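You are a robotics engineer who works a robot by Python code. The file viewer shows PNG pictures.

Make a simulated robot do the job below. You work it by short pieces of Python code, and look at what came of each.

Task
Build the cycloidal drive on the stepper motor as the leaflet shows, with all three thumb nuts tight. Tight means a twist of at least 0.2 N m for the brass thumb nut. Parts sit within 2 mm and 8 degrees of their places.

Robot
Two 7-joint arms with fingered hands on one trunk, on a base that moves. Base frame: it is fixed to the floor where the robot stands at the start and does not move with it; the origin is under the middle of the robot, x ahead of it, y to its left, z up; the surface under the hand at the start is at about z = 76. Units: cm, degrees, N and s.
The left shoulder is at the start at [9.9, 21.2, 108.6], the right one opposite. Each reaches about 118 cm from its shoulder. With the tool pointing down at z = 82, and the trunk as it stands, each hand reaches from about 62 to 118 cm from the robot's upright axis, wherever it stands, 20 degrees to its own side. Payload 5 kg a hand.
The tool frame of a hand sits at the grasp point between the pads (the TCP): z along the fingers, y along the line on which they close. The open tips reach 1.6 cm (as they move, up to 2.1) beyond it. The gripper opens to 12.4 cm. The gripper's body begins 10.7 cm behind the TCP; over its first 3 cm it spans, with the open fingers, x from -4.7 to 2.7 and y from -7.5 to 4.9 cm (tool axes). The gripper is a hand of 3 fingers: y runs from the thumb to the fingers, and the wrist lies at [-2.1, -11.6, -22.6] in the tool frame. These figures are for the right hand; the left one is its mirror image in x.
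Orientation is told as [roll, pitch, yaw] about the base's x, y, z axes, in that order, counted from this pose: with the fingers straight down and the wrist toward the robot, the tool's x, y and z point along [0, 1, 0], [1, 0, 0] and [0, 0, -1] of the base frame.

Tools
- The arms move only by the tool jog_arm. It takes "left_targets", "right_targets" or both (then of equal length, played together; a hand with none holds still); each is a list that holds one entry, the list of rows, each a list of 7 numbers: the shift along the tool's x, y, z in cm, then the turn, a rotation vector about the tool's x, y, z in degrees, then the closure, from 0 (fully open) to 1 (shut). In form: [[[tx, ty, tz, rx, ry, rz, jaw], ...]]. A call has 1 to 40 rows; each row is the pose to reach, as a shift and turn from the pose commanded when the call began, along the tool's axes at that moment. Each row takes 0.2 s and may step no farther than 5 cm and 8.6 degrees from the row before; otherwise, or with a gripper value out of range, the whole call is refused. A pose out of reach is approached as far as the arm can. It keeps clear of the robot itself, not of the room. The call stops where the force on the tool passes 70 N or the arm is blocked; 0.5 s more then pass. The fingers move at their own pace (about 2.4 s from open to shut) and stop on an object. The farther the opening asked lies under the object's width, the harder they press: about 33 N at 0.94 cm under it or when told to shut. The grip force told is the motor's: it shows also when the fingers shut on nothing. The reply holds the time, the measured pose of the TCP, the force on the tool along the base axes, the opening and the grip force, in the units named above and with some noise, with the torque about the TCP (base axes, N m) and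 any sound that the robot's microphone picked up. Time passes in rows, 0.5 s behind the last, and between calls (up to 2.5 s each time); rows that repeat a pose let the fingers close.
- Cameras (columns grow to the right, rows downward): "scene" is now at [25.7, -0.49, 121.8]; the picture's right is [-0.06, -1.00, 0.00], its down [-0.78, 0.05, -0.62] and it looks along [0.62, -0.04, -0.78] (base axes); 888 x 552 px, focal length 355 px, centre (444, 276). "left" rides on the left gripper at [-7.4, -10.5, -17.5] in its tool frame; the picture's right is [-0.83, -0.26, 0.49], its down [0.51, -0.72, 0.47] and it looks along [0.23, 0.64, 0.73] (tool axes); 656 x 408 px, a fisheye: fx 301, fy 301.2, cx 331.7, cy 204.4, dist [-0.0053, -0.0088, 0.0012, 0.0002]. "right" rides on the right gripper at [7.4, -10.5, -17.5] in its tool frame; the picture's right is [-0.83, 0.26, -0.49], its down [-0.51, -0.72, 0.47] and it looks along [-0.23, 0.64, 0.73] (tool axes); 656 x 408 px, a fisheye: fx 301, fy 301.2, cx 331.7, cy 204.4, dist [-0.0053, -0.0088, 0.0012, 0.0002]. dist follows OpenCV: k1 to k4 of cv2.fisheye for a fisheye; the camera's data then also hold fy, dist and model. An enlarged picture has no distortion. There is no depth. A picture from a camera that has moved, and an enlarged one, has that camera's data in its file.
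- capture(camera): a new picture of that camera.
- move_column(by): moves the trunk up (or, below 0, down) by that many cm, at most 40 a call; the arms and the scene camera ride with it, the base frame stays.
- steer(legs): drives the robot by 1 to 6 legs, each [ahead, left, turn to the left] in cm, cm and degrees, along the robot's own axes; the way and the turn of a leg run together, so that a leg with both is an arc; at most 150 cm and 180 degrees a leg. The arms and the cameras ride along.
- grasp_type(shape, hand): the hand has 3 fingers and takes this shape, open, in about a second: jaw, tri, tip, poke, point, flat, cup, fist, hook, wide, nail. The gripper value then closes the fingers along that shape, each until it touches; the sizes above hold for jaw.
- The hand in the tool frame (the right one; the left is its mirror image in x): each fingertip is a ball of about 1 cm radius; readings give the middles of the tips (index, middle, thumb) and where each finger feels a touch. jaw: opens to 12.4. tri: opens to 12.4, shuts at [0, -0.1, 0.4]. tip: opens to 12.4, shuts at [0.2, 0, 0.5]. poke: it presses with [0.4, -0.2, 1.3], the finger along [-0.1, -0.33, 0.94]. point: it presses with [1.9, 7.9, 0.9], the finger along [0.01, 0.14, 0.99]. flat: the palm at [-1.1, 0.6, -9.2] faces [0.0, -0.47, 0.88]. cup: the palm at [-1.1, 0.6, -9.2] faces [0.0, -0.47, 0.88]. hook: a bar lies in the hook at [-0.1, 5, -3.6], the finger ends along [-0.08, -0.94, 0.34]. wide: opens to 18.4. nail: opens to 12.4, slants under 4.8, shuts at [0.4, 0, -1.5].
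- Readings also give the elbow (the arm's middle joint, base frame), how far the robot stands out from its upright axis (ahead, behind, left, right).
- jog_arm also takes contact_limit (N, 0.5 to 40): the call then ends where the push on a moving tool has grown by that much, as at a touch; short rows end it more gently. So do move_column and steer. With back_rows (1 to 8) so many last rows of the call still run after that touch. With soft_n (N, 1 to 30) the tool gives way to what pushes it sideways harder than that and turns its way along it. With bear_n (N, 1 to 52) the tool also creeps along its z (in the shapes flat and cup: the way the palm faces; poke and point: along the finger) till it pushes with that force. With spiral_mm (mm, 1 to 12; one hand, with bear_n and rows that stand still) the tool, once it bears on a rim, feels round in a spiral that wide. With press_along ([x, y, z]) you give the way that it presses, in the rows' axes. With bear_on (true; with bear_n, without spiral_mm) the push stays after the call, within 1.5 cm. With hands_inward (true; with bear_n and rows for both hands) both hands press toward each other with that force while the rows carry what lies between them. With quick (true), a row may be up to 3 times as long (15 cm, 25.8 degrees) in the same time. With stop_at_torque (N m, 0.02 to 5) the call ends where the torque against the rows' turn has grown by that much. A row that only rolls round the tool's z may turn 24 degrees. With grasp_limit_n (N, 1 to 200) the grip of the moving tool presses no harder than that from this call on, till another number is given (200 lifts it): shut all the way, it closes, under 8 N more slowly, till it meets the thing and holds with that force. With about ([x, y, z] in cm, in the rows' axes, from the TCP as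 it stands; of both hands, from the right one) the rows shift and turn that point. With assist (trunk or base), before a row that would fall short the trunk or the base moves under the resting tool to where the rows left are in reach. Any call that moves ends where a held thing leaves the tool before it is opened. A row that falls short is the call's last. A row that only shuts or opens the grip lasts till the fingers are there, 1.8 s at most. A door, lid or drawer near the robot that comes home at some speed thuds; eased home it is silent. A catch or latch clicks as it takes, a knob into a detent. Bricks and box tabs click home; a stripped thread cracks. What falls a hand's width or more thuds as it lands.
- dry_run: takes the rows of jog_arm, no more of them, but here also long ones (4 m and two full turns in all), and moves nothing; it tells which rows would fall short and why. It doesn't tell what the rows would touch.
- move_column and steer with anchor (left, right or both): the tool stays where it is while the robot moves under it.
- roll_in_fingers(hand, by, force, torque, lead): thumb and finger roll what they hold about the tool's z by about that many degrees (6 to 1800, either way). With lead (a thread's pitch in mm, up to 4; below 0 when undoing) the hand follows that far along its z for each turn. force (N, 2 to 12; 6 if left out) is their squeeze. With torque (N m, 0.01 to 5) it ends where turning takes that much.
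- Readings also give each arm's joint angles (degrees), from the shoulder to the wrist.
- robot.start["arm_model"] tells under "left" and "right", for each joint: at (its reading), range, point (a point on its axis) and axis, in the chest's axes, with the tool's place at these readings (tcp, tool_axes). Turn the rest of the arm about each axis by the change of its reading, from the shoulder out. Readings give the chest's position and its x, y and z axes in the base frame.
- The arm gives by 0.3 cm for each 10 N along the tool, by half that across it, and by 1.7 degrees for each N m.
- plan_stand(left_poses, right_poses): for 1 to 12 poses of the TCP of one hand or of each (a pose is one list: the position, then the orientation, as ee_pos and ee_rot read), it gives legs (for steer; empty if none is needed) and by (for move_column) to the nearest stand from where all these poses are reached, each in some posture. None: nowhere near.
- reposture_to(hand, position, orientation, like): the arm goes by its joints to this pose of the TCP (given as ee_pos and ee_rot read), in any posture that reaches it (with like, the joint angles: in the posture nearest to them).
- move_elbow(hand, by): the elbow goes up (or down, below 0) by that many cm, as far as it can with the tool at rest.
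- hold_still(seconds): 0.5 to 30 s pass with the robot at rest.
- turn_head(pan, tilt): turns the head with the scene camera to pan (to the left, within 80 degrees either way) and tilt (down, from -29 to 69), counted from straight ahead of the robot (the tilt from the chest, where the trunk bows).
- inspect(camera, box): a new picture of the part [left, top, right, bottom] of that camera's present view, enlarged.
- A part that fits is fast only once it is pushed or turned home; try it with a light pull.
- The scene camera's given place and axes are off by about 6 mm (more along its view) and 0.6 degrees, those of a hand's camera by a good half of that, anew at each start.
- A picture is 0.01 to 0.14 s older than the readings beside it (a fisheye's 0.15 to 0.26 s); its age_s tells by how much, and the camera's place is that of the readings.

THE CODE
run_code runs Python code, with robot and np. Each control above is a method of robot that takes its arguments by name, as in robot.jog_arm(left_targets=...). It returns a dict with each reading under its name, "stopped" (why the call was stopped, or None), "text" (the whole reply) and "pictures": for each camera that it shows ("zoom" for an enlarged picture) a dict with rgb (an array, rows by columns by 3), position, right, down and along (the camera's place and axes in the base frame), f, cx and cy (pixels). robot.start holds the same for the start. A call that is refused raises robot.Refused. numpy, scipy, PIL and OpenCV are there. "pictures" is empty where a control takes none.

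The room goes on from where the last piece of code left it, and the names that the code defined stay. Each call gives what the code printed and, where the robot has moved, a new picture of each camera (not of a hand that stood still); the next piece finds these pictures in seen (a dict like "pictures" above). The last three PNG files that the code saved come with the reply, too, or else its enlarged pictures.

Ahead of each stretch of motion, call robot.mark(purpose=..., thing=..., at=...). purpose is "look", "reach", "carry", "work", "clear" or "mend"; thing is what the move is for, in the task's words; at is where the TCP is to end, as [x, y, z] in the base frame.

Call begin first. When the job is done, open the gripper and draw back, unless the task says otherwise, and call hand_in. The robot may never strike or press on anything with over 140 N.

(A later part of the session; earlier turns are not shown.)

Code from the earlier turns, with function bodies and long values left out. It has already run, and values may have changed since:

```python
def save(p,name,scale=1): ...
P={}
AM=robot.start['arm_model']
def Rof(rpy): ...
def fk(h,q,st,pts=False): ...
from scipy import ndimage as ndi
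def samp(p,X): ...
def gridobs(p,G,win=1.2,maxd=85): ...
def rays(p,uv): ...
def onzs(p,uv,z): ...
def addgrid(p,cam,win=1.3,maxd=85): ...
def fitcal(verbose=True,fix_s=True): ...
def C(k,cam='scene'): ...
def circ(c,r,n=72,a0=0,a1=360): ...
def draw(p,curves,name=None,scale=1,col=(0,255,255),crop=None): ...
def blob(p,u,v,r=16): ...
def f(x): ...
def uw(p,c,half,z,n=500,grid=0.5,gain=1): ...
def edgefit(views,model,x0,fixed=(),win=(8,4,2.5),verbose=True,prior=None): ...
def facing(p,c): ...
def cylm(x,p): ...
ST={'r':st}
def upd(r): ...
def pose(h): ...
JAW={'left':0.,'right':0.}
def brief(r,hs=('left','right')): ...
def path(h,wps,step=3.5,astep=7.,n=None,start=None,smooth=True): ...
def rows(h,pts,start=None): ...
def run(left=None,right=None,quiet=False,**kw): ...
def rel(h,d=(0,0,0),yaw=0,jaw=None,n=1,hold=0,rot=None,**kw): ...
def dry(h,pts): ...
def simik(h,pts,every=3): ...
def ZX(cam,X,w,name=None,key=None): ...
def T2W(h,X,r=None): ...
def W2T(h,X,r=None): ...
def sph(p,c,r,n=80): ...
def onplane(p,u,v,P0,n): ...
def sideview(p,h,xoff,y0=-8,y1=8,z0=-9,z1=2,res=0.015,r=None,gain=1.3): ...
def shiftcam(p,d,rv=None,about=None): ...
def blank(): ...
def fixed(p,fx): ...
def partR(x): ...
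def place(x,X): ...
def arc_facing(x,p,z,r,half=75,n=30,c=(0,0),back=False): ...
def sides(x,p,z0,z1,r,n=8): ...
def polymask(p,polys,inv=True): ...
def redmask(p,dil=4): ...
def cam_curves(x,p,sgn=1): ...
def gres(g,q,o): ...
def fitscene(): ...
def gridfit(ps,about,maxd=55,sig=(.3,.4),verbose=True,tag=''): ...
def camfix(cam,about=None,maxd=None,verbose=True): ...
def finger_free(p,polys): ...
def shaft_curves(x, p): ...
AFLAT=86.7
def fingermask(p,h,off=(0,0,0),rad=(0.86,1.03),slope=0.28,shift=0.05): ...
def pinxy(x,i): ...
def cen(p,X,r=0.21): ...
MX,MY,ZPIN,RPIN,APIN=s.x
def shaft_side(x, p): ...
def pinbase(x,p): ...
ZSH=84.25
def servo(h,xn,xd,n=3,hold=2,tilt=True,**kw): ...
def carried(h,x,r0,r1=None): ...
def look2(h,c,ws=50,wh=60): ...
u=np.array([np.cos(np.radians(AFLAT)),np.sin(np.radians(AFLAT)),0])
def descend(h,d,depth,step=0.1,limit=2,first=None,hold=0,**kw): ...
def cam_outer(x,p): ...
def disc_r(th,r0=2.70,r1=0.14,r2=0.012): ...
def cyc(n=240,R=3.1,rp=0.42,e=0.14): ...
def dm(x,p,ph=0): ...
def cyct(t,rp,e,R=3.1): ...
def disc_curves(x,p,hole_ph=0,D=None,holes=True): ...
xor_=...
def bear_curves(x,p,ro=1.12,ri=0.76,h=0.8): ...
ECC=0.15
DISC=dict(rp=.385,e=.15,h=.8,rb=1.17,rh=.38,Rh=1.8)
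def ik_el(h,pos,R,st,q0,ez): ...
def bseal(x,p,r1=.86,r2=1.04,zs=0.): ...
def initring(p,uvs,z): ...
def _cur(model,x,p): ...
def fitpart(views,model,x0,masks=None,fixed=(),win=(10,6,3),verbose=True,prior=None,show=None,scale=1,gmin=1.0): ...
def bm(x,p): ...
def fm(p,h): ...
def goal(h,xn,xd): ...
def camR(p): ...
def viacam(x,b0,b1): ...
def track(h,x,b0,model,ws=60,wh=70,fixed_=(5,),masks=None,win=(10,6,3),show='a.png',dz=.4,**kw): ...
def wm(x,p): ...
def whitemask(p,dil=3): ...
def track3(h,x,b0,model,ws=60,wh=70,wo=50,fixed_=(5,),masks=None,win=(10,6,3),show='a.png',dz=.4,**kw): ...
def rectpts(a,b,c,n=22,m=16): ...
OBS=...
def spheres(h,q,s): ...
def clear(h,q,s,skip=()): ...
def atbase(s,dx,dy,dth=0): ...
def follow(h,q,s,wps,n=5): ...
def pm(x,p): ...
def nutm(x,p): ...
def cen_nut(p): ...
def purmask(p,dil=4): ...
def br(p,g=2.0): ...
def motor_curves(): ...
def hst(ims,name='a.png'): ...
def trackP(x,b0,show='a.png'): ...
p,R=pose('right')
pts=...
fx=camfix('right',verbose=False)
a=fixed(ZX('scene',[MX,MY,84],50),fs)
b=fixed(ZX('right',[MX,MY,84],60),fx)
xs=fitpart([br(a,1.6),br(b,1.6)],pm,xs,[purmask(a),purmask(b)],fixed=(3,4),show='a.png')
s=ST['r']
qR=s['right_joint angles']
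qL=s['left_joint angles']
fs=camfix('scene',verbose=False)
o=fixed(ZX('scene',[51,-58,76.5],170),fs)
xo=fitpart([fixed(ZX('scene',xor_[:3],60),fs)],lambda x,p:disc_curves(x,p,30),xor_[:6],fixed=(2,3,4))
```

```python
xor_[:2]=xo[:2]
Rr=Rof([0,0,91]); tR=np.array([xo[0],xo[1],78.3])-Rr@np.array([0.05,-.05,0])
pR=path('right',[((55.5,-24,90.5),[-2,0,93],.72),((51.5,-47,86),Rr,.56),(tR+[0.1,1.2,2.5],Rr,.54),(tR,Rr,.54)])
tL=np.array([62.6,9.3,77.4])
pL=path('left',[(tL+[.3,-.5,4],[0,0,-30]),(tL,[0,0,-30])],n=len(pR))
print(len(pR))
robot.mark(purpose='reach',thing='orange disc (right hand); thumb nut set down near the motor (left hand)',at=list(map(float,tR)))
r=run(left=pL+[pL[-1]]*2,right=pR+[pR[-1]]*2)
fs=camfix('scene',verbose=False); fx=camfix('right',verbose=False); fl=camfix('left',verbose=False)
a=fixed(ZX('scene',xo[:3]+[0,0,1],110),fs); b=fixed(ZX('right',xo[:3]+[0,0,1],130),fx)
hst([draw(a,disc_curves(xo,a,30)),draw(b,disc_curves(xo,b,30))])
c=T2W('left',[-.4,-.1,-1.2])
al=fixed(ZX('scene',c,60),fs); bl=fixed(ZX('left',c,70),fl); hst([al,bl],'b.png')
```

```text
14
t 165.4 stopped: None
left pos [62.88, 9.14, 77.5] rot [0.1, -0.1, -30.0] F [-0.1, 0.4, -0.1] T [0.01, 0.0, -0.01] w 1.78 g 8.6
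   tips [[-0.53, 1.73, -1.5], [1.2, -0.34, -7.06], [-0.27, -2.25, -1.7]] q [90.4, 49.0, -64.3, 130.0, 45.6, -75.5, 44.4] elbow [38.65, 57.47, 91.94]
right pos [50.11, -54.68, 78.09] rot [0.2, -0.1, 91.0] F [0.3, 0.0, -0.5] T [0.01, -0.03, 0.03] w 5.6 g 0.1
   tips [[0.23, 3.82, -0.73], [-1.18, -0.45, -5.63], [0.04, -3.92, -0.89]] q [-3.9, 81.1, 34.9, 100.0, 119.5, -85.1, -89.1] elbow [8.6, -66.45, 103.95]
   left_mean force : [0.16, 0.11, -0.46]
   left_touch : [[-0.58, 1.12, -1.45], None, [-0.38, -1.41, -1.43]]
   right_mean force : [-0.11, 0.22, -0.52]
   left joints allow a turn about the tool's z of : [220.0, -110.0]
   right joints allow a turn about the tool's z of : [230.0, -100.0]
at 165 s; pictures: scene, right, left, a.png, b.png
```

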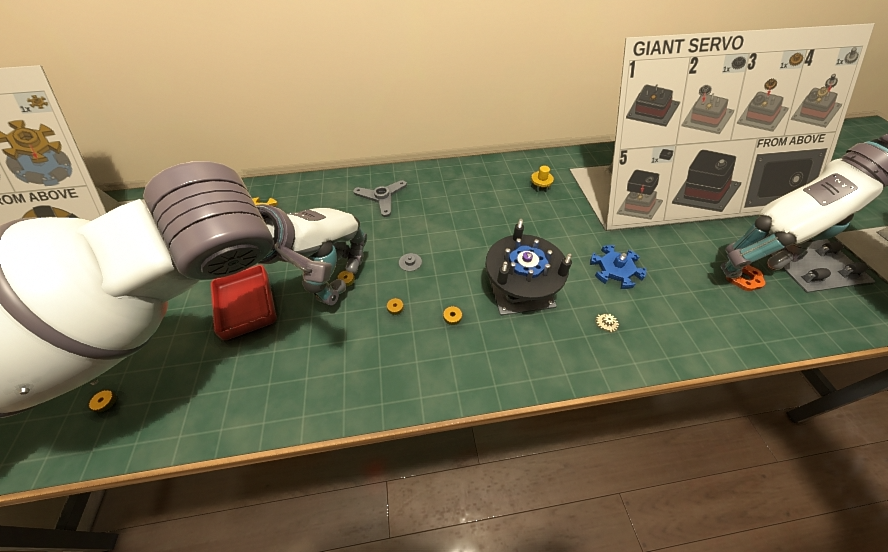

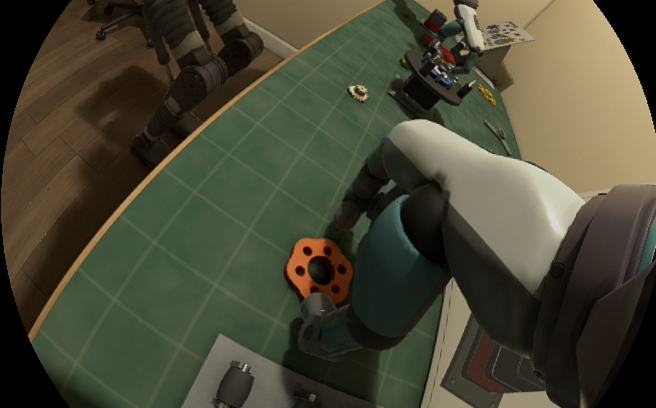

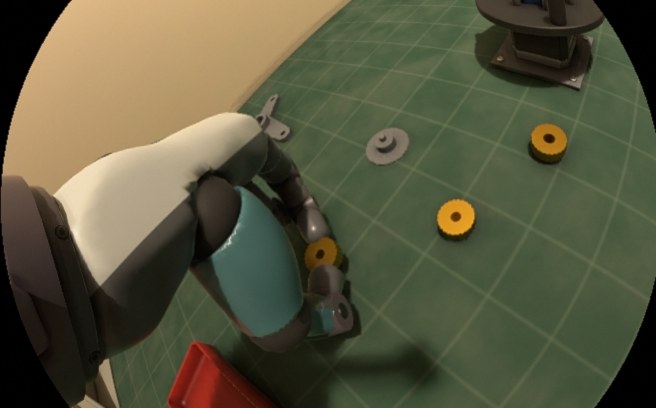

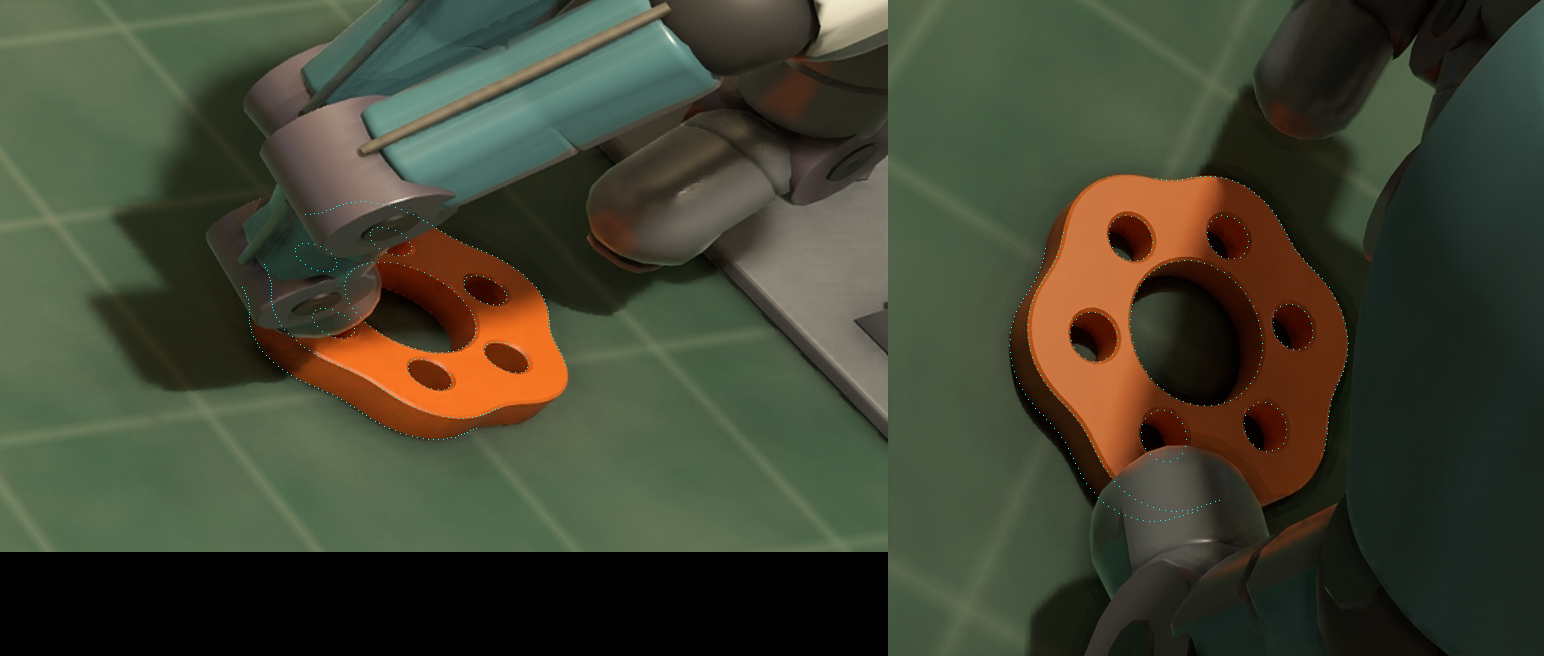

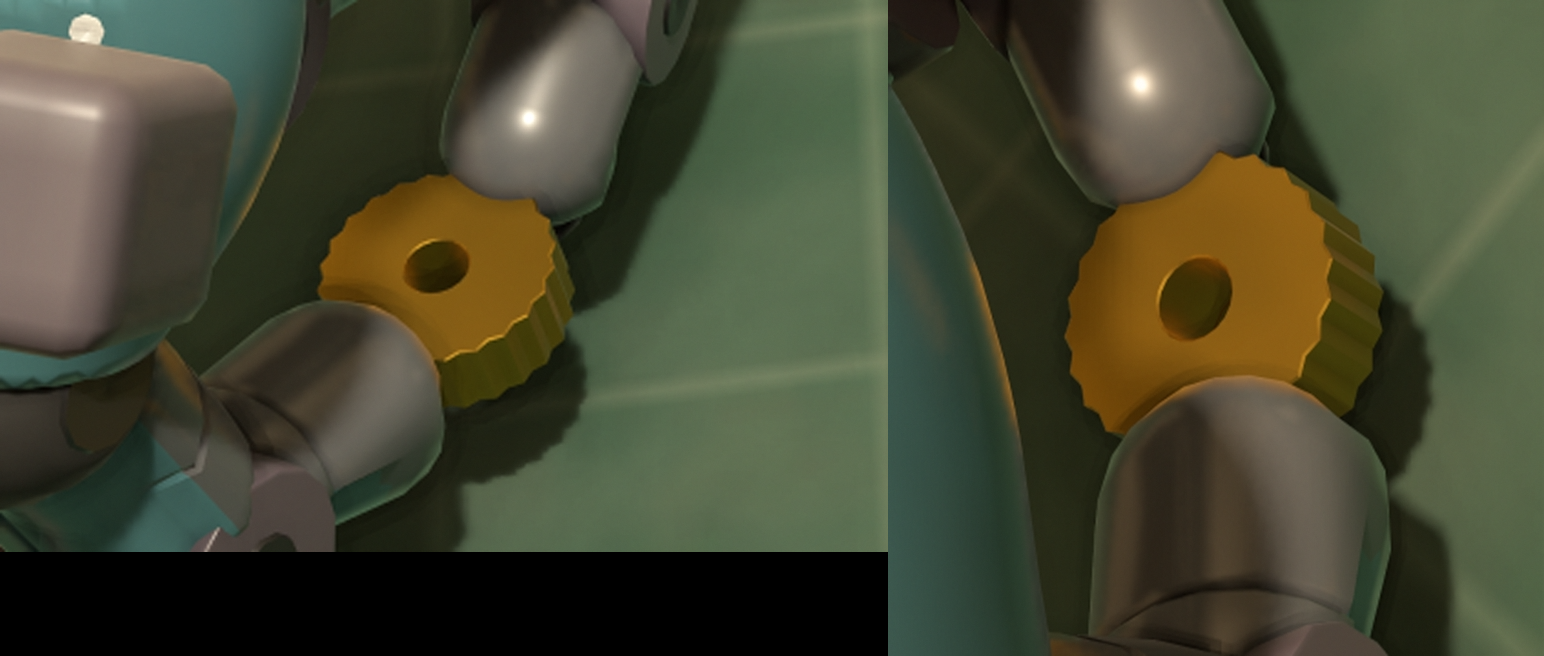

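```python
xn=fitpart([al,bl],nutm,np.r_[T2W('left',[-.4,-.15,-1.7]),0,0,0,1.2,.345,.9],[fm(al,'left'),fm(bl,'left')],fixed=(5,6,7,8),win=(25,12,6,3),show='b.png')
print(W2T('left',xn[:3]))
t=np.array(ST['r']['right_fingertips'])
b2=fixed(ZX('right',T2W('right',[0,0,-.5]),110),fx); a2=fixed(ZX('scene',T2W('right',[0,0,-.5]),90),fs)
ti,tt=T2W('right',t[0]),T2W('right',t[2]); print(ti,tt,(ti+tt)/2,xo)
hst([draw(br(p,1.8),[sph(p,ti,.86,200),sph(p,tt,1.03,200)]) for p in (a2,b2)])
```

```text
fit [(62.443), (8.889), (79.11), (-0.029), (-2.592), (0.0), (1.2), (0.345), (0.9)] n [76, 67] med 0.85 sd [0.02 0.   0.02 0.56 0.38]
[-0.43 -0.25 -1.61]
[ 49.82 -50.87  78.83] [ 50.14 -58.6   78.97] [ 49.98 -54.73  78.9 ] [ 50.29 -54.79  76.89   0.     0.     1.  ]
at 165 s; pictures: b.png, a.png
```

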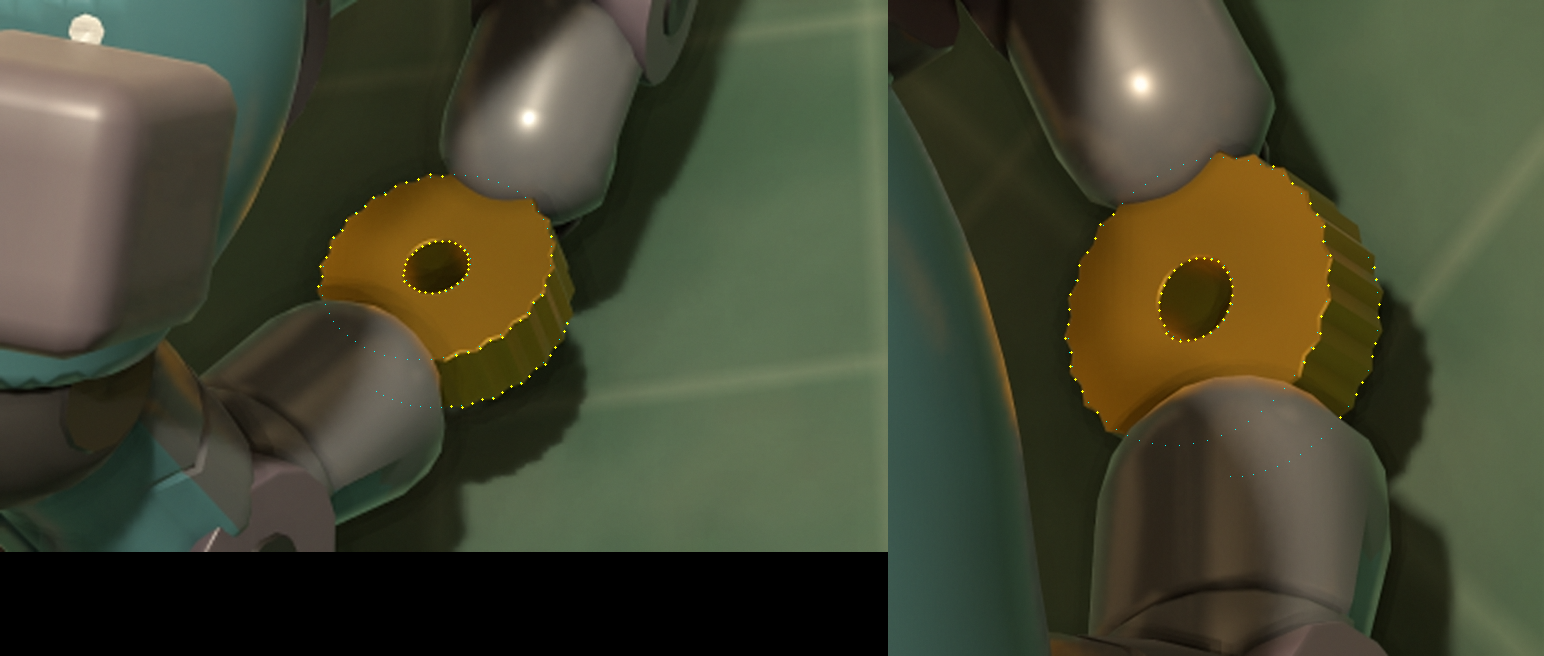

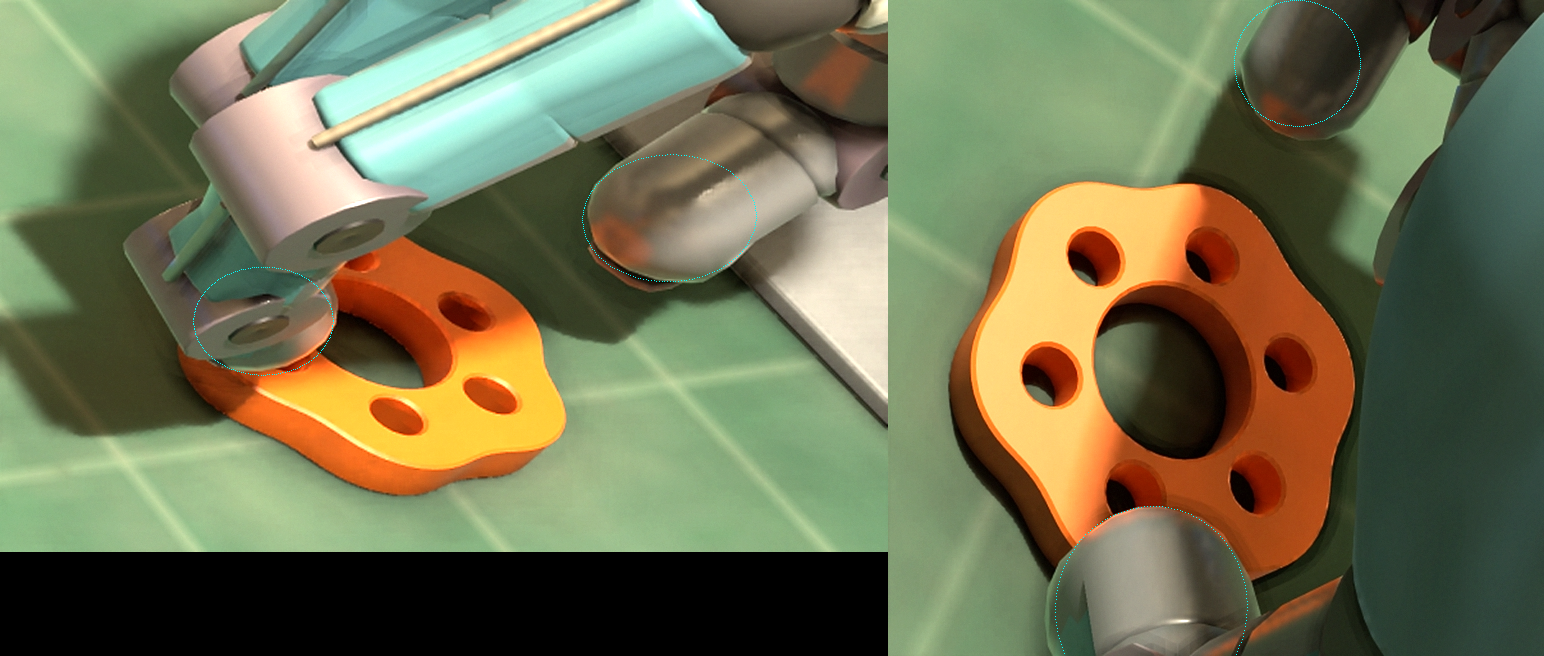

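```python
p,R=pose('right'); pl,Rl=pose('left')
xdn=xn.copy(); xdn[2]=77.39; xdn[3:5]=0
pl2,Rl2=goal('left',xn,xdn); print(pl2)
d=np.array([.16,-.07,0])
zs=[.5,.95,1.25,1.42,1.55,1.67,1.78]
pR=[(p+d+[0,0,-z],R,JAW['right']) for z in zs]
H=pl[2]-pl2[2]
pL=[(np.r_[pl2[:2],pl[2]-H*f],Rl2,1) for f in (.3,.6,.8,.9,.96,1,1)]
robot.mark(purpose='reach',thing='orange disc (right hand); thumb nut set down near the motor (left hand)',at=list(map(float,pR[-1][0])))
r=run(left=pL,right=pR,contact_limit=2.5)
fs=camfix('scene',verbose=False); fx=camfix('right',verbose=False); fl=camfix('left',verbose=False)
b2=fixed(ZX('right',xo[:3],110),fx); a2=fixed(ZX('scene',xo[:3],90),fs)
hst([br(p,1.6) for p in (a2,b2)])
al=fixed(ZX('scene',xdn[:3],60),fs); bl=fixed(ZX('left',xdn[:3],70),fl)
xn=fitpart([al,bl],nutm,xdn,[fm(al,'left'),fm(bl,'left')],fixed=(5,6,7,8),win=(25,12,6,3),show='b.png')
```

```text
[62.81  9.14 75.76]
t 167.6 stopped: stopped in row 7 (right hand): the force on the tool changed by as much as was asked; the commanded pose now lies on the row's line, as far along as the tool got
left pos [62.67, 9.34, 75.73] rot [-1.3, 2.3, -30.1] F [-0.2, -0.6, -0.1] T [-0.07, 0.0, 0.01] w 1.84 g 8.7
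   tips [[-0.5, 1.78, -1.47], [1.2, -0.34, -7.06], [-0.27, -2.25, -1.7]] q [89.9, 49.0, -65.2, 128.3, 47.3, -74.6, 43.8] elbow [38.49, 57.62, 91.53]
right pos [50.51, -54.73, 76.42] rot [0.2, -0.1, 91.0] F [-0.7, -0.4, 1.3] T [-0.04, -0.01, 0.01] w 5.6 g 0.1
   tips [[0.25, 3.84, -0.71], [-1.18, -0.45, -5.63], [0.04, -3.92, -0.89]] q [-4.2, 82.0, 32.4, 99.2, 120.0, -82.8, -90.8] elbow [8.83, -66.5, 104.56]
   left_touch : [[-0.46, 1.17, -1.42], None, [-0.37, -1.36, -1.57]]
   right_touch : [[0.71, 3.58, 0.46], None, None]
   left joints allow a turn about the tool's z of : [220.0, -110.0]
   right joints allow a turn about the tool's z of : [200.0, -100.0]
   stopped in row 7 (right hand) : the force on the tool changed by as much as was asked; the commanded pose now lies on the row's line, as far along as the tool got
fit [(62.363), (9.076), (77.435), (1.113), (1.748), (0.0), (1.2), (0.345), (0.9)] n [78, 69] med 0.94 sd [0.02 0.   0.02 0.48 0.33]
at 168 s; pictures: scene, right, left, a.png, b.png
```

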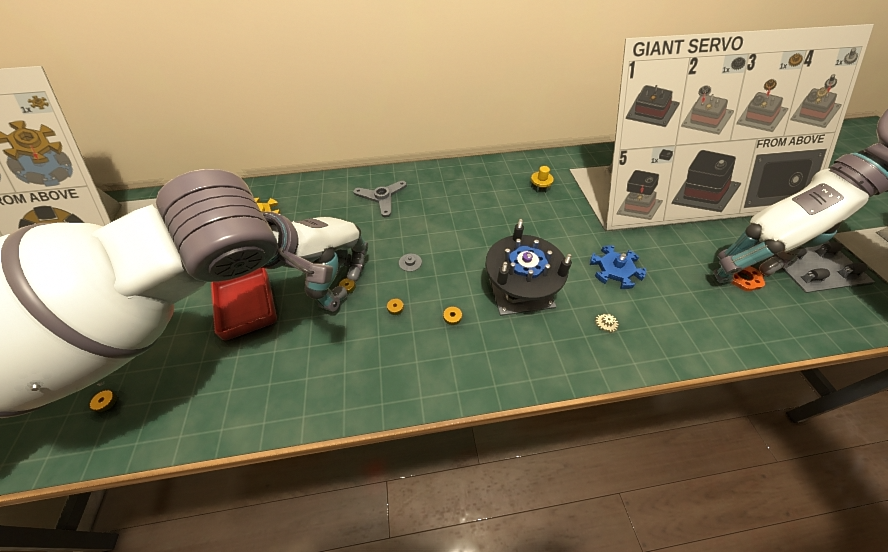

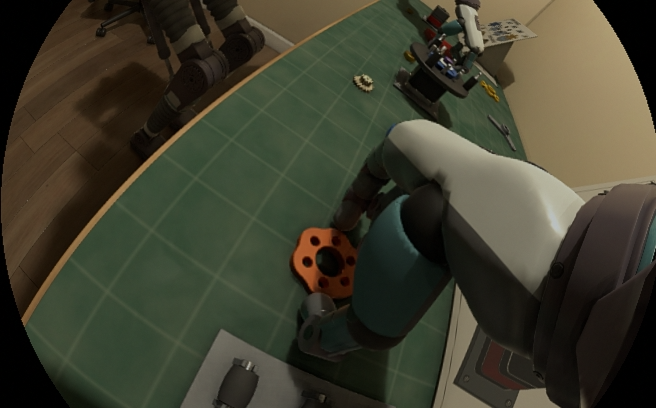

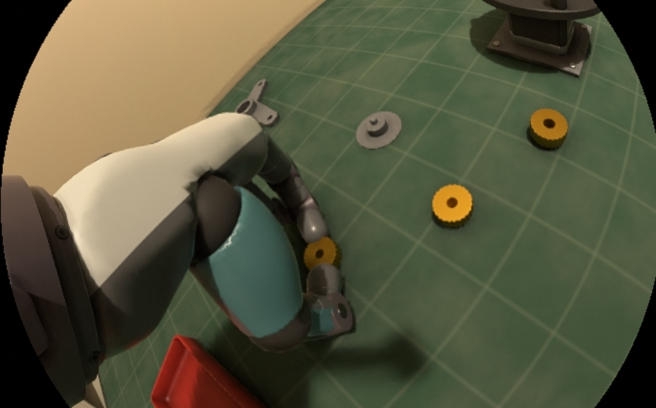

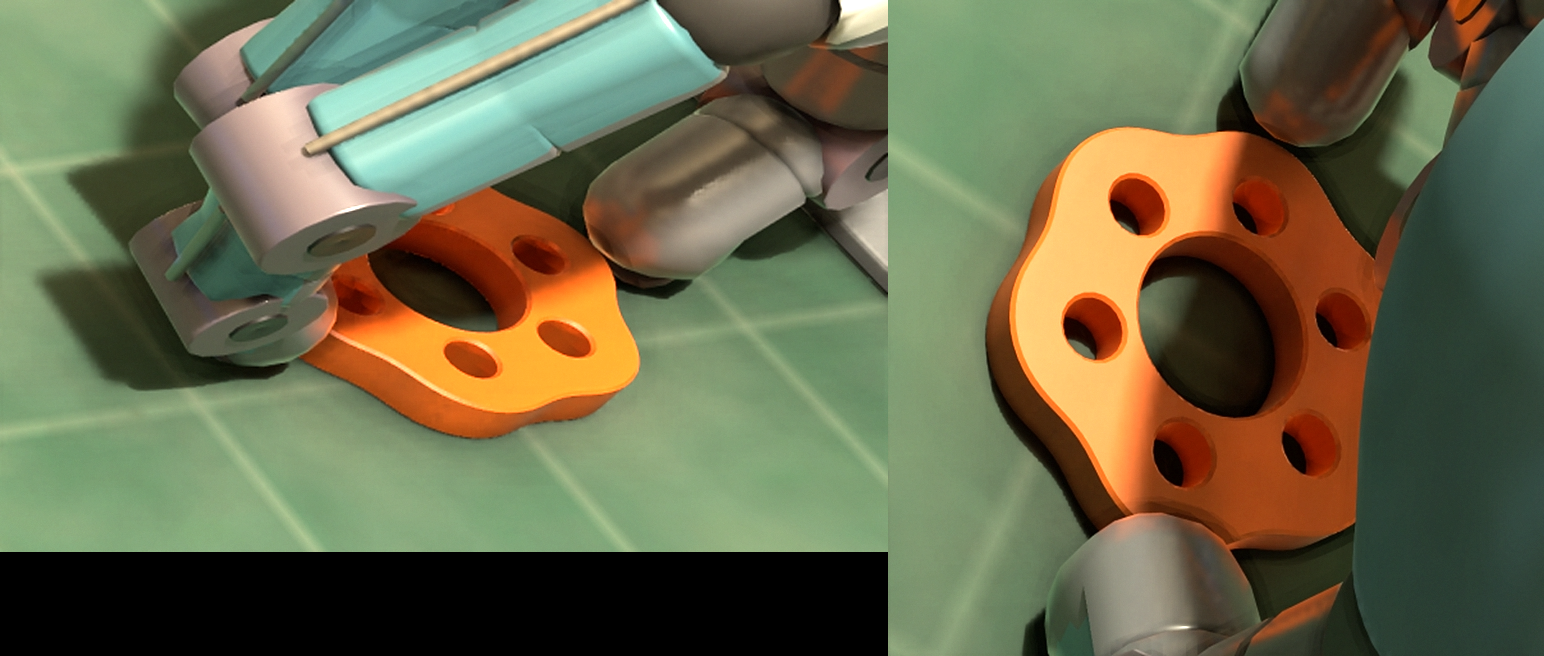

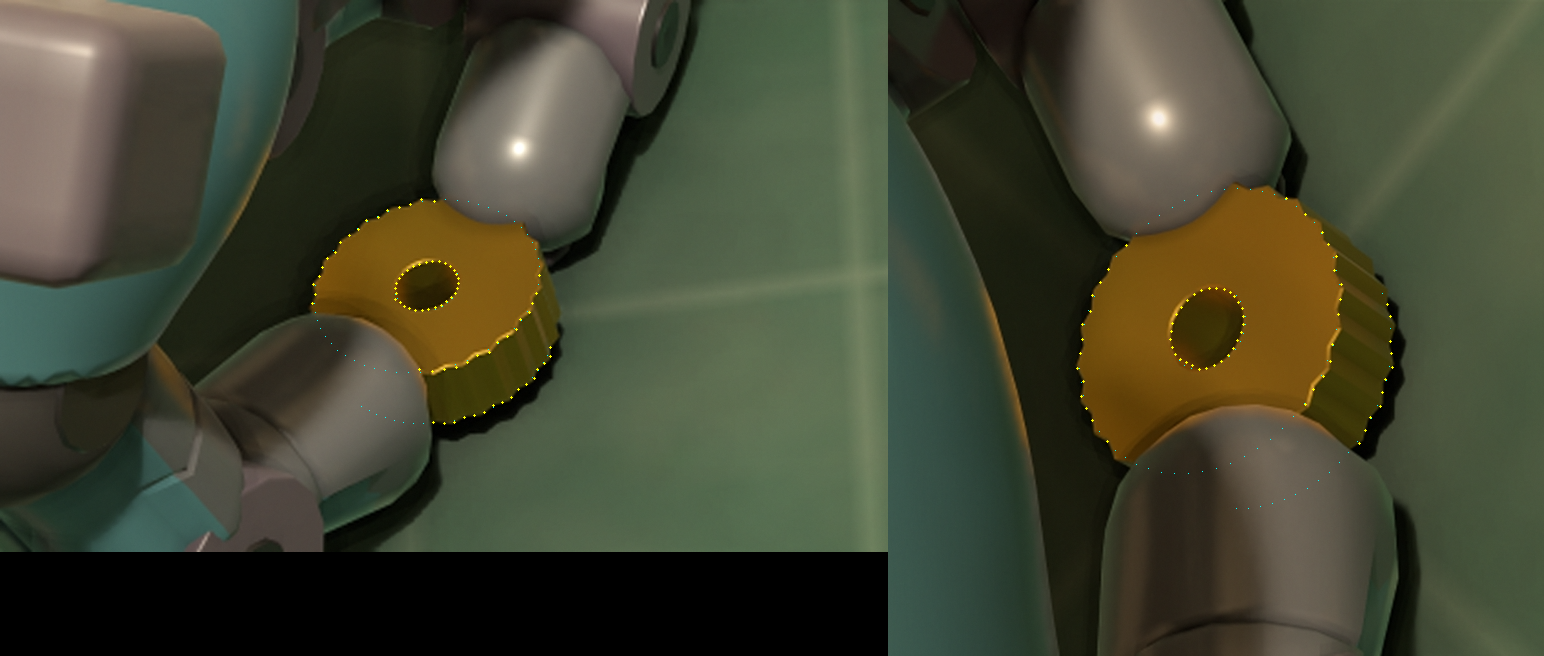

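```python
p,R=pose('right'); pl,Rl=pose('left')
robot.mark(purpose='reach',thing='orange disc (right hand grips); thumb nut (left hand lets go)',at=list(map(float,p)))
pR=[(p+[-.05,0,0],R,.58),(p+[-.05,0,-.08],R,1),(p+[-.05,0,-.15],R,1),(p+[-.05,0,-.15],R,1),(p+[-.05,0,-.15],R,1)]
pL=[(pl+[0,0,-.04],Rl,.8),(pl+[0,0,-.04],Rl,.74),(pl+[0,0,.05],Rl,.73),(pl+[0,0,.5],Rl,.73),(pl+[0,0,1.8],Rl,.73)]
r=run(left=pL,right=pR,grasp_limit_n=10)
fs=camfix('scene',verbose=False); fx=camfix('right',verbose=False)
b=fixed(ZX('right',xo[:3],110),fx); a=fixed(ZX('scene',xo[:3],90),fs)
om=lambda x,p:disc_curves(x,p,30)
def ormask(p,dil=4):
    im=p['rgb'].astype(float); m=(im[...,0]>1.7*im[...,1])&(im[...,0]>2.8*im[...,2])&(im[...,0]>25)
    return ndi.binary_dilation(ndi.binary_opening(m,iterations=1),iterations=dil)
xO=fitpart([br(a,1.4),br(b,1.6)],om,xo,[ormask(a)&fm(a,'right'),ormask(b)&fm(b,'right')],show='a.png'); print(W2T('right',xO[:3]))
```

```text
t 169.7 stopped: None
left pos [62.69, 9.1, 77.63] rot [-1.3, 2.3, -30.1] F [-0.1, 0.4, 0.3] T [-0.03, -0.02, 0.01] w 3.38 g 0.2
   tips [[-0.43, 2.67, -1.46], [1.29, -0.4, -5.67], [-0.34, -2.84, -1.74]] q [91.2, 48.7, -64.2, 128.8, 49.1, -76.3, 43.8] elbow [38.95, 57.47, 92.1]
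right pos [50.48, -54.85, 76.45] rot [0.2, -0.2, 91.0] F [0.7, 1.6, 2.0] T [0.04, 0.0, -0.02] w 5.36 g 4.9
   tips [[0.17, 3.34, -1.06], [-1.26, -0.39, -6.39], [0.18, -3.44, -1.14]] q [-4.1, 81.7, 32.5, 99.2, 119.8, -83.0, -90.8] elbow [8.79, -66.31, 104.19]
   right_touch : [[0.13, 2.84, -0.41], None, [0.02, -2.83, -0.28]]
   left joints allow a turn about the tool's z of : [220.0, -110.0]
   right joints allow a turn about the tool's z of : [200.0, -100.0]
fit [(50.257), (-54.764), (76.881), (0.077), (0.047), (0.954)] n [218, 283] med 0.29 sd [0.   0.   0.   0.05 0.07 0.06]
[ 0.22  0.09 -0.43]
at 170 s; pictures: scene, left, a.png
```

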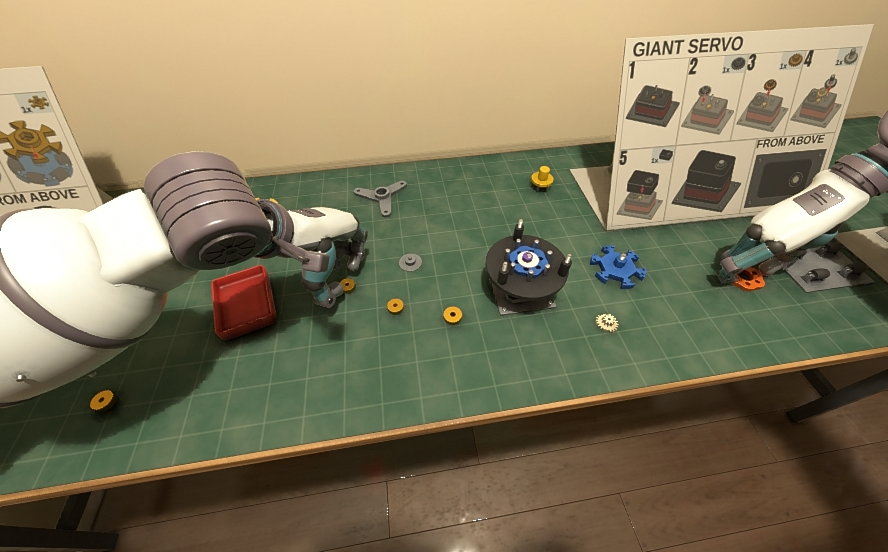

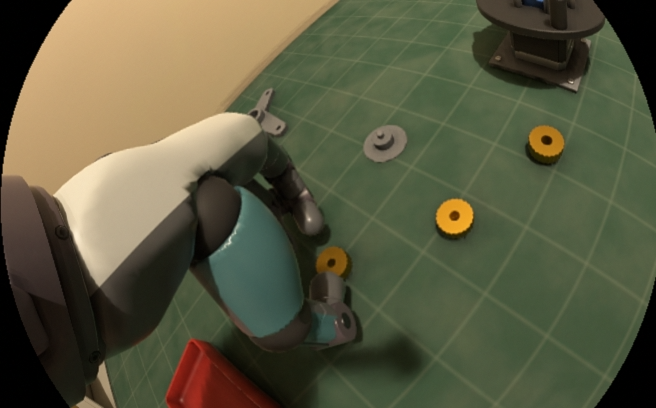

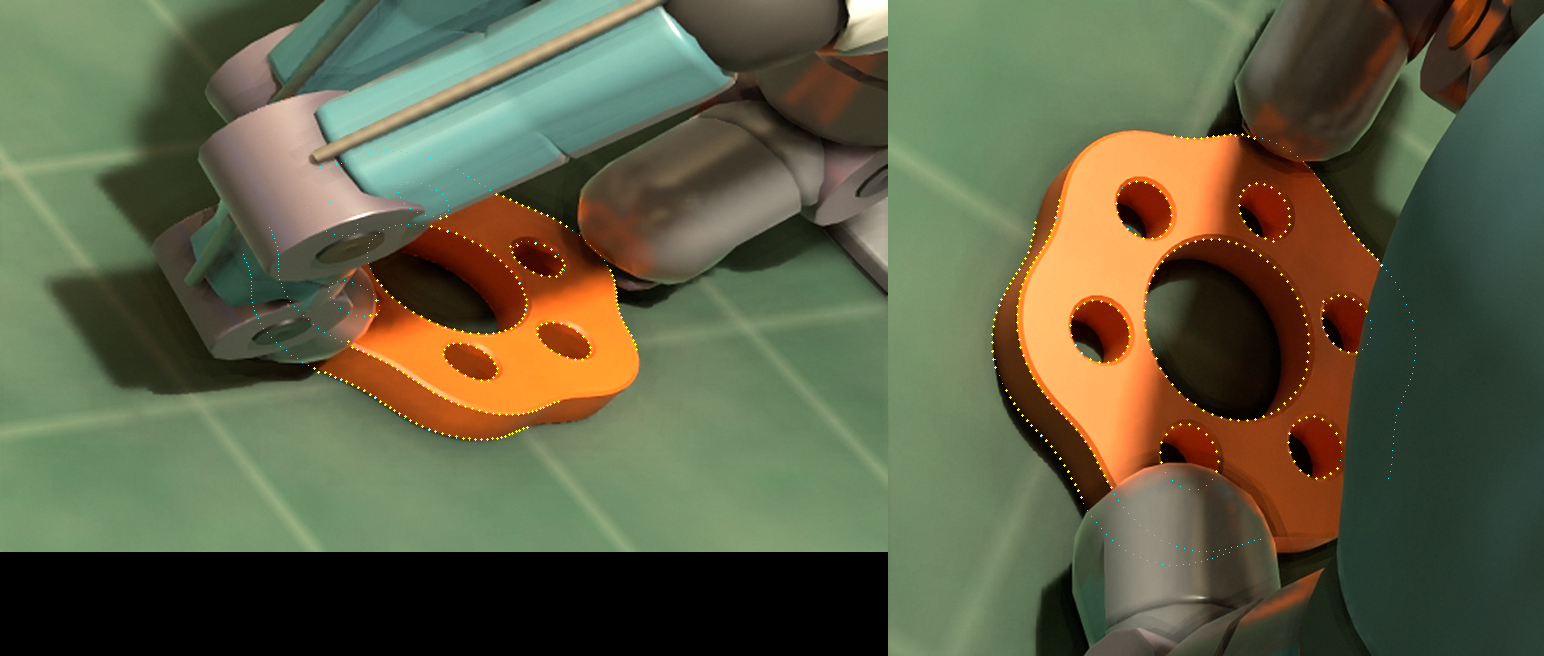

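```python
bO=b
for k in ('omni','box'): print(k,OBS[k].min(0),OBS[k].max(0))
X=OBS['omni']; print(X[(abs(X[:,1]-66)<3)][::3])
s=ST['r']; qL=s['left_joint angles']
for yb in (-45,-60,-75,45,60):
    q2,c,e=follow('left',qL,s,[((62,12,86),-30),((63,45,95),(yb-30)/2),((69,64,86),yb),((70.5,65.8,75.6),yb)])
    print('   bear',yb,np.round(q2),c,e,fk('left',q2,s,True)[2][3].round(0))
import glob
print([ (k,np.round(P[k]['position'],0),np.round(P[k]['along'],2)) for k in ('r_far','h1','h1r','h2','h2r','nutD_r','bear2_hi')])
hst([P['h1'],P['h2']])
```

```text
omni [75.52 45.76 76.4 ] [ 94.46  86.82 101.63]
box [56. 45. 80.] [63. 55. 86.]
[[ 76.2   63.74  76.4 ]
 [ 79.67  63.61  81.45]
 [ 83.14  63.47  86.49]
 [ 86.61  63.34  91.54]
 [ 90.09  63.2   96.58]
 [ 93.56  63.07 101.63]
 [ 78.59  65.58  79.76]
 [ 82.06  65.44  84.81]
 [ 85.53  65.3   89.85]
 [ 89.    65.17  94.9 ]
 [ 92.48  65.03  99.95]
 [ 77.51  67.54  78.08]
 [ 80.98  67.41  83.13]
 [ 84.45  67.27  88.17]
 [ 87.92  67.14  93.22]
 [ 91.39  67.    98.26]
 [ 90.31  68.97  96.58]
 [ 93.78  68.83 101.63]]
   bear -45 [ 84.  79. -55.  79. 115. -60. -58.] (4.2, 'hand-omni') 0.0 [ 20.  70. 104.]
   bear -60 [ 86.  75. -52.  72. 116. -72. -73.] (4.4, 'hand-omni') 0.0 [ 23.  69. 102.]
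   bear -75 [ 88.  70. -51.  66. 114. -85. -86.] (4.6, 'hand-omni') 0.0 [ 26.  68. 100.]
   bear 45 [ 85.  82. -60. 103.  47. -68.  74.] (5.0, 'hand-table') 0.0 [ 19.  71. 105.]
   bear 60 [ 86.  79. -59. 102.  44. -80.  87.] (4.2, 'hand-box') 0.0 [ 21.  70. 103.]
[('r_far', array([ 53., -49., 122.]), array([ 0.64, -0.23, -0.73])), ('h1', array([ 25.,  -2., 122.]), array([ 0.6 , -0.13, -0.79])), ('h1r', array([ 31., -39.,  99.]), array([ 0.56,  0.39, -0.73])), ('h2', array([ 25.,  -2., 122.]), array([ 0.6 , -0.13, -0.79])), ('h2r', array([ 31., -39.,  98.]), array([ 0.56,  0.39, -0.73])), ('nutD_r', array([ 47., -27., 102.]), array([ 0.38,  0.58, -0.72])), ('bear2_hi', array([ 19.,  -1., 143.]), array([ 0.61, -0.13, -0.78]))]
at 170 s; pictures: a.png
```

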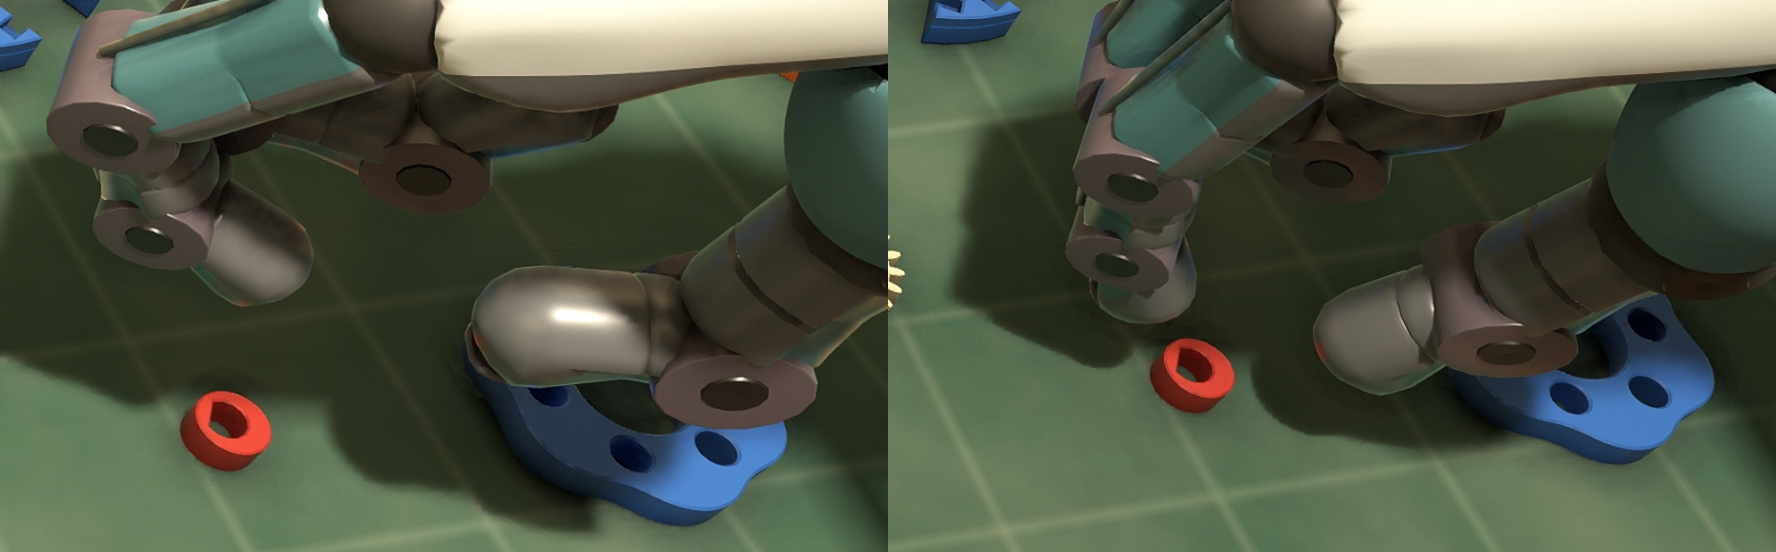

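```python
pL=path('left',[((62.8,12,85),[0,0,-33],.73),((64,28,92),[0,0,-42],.73),((66,50,93),[0,0,-55],.73),((69.3,63,88),[0,0,-60],.73),((70.4,65.6,82.5),[0,0,-60],.73)],step=4)
print(len(pL)); 
robot.mark(purpose='reach',thing='second bearing',at=[70.4,65.6,82.5])
r=run(left=pL+[pL[-1]]*2)
fl=camfix('left'); 
bl=fixed(ZX('left',[70.5,65.8,76.6],90),fl); 
xB=fitpart([bl],bm,[70.5,65.8,76.89,0,0,0],fixed=(2,3,4,5),win=(30,15,8,3),show='a.png')
```

```text
19
t 174.3 stopped: None
left pos [70.31, 65.67, 82.24] rot [-0.1, 0.3, -60.1] F [-0.6, -0.1, -0.8] T [0.01, 0.0, -0.03] w 3.38 g 0.1
   tips [[-0.43, 2.67, -1.46], [1.29, -0.4, -5.67], [-0.34, -2.84, -1.74]] q [89.0, 76.0, -49.1, 73.9, 114.4, -77.6, -68.1] elbow [22.62, 69.29, 103.3]
   left_mean force : [-0.24, -0.15, -0.35]
   right_mean force : [0.39, -0.46, 0.71]
   right_touch : [[0.14, 2.86, -0.35], None, [0.08, -2.75, -0.32]]
   left joints allow a turn about the tool's z of : [110.0, -220.0]
left fix [ 0.01  0.14  0.1   0.1  -0.03  0.01] n 83 med 0.19 sd [0.   0.   0.01 0.01 0.02 0.01]
fit [(70.527), (65.861), (76.89), (0.0), (0.0), (0.0)] n [169] med 0.17 sd [0. 0.]
at 174 s; pictures: scene, left, a.png
```

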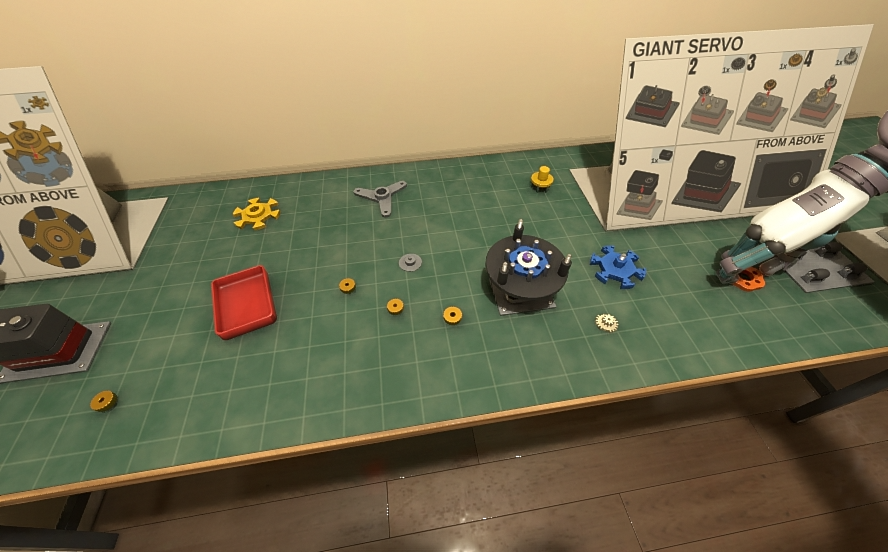

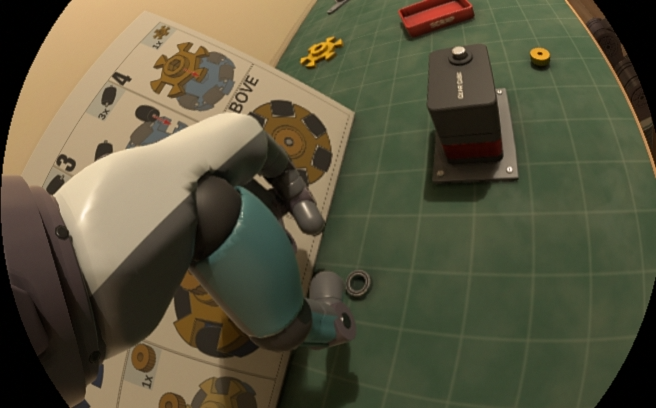

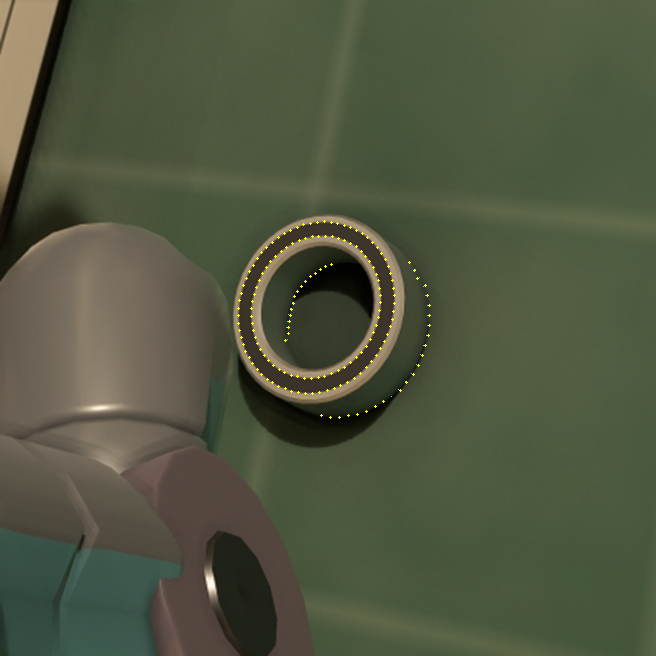

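```python
Rl=Rof([0,0,-60]); t=np.r_[xB[:2],0]-Rl@np.array([-.35,-.1,0])-np.r_[fl[0][:2]*.6,0]
robot.mark(purpose='reach',thing='second bearing',at=[float(t[0]),float(t[1]),75.6])
pts=[(t+[0,0,z],Rl,.73) for z in (80.8,78.8,77.4,76.8,76.8)]
r=run(left=pts,quiet=True)
fl=camfix('left',verbose=False); bl=fixed(ZX('left',xB[:3],80),fl)
e=W2T('left',xB[:3]-fl[0][:3]); print(pose('left')[0],fl[0],e)
d=Rl@np.array([e[0]+.35,e[1]+.1,0]); print(d)
if np.linalg.norm(d)<.4:
    r=descend('left',d*.7,1.5,step=.12,limit=2,first=[.4,.75,.95])
fl=camfix('left',verbose=False); bl=fixed(ZX('left',xB[:3],80),fl)
xB2=fitpart([bl],bm,xB,[fm(bl,'left')],fixed=(2,3,4,5),win=(15,8,3),show='a.png'); print(W2T('left',xB2[:3]-fl[0][:3]))
```

```text
[70.92 65.87 77.01] [-0.18  0.15  0.47  0.05 -0.   -0.04] [-0.27  0.03  0.59]
[ 0.13 -0.07  0.  ]
t 177.2 stopped: None
left pos [70.93, 65.98, 75.52] rot [0.4, -0.1, -60.1] F [-0.7, 0.2, 0.2] T [0.01, 0.0, 0.01] w 3.38 g 0.1
   tips [[-0.43, 2.67, -1.46], [1.29, -0.4, -5.67], [-0.34, -2.84, -1.74]] q [84.5, 74.0, -50.1, 71.2, 115.2, -72.9, -72.7] elbow [23.53, 69.01, 101.25]
   right_touch : [[0.11, 2.87, -0.28], None, [0.16, -2.8, -0.32]]
   left joints allow a turn about the tool's z of : [110.0, -220.0]
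fit [(70.525), (65.865), (76.89), (0.0), (0.0), (0.0)] n [162] med 0.25 sd [0. 0.]
[-0.36  0.11 -1.18]
at 177 s; pictures: scene, left, a.png
```

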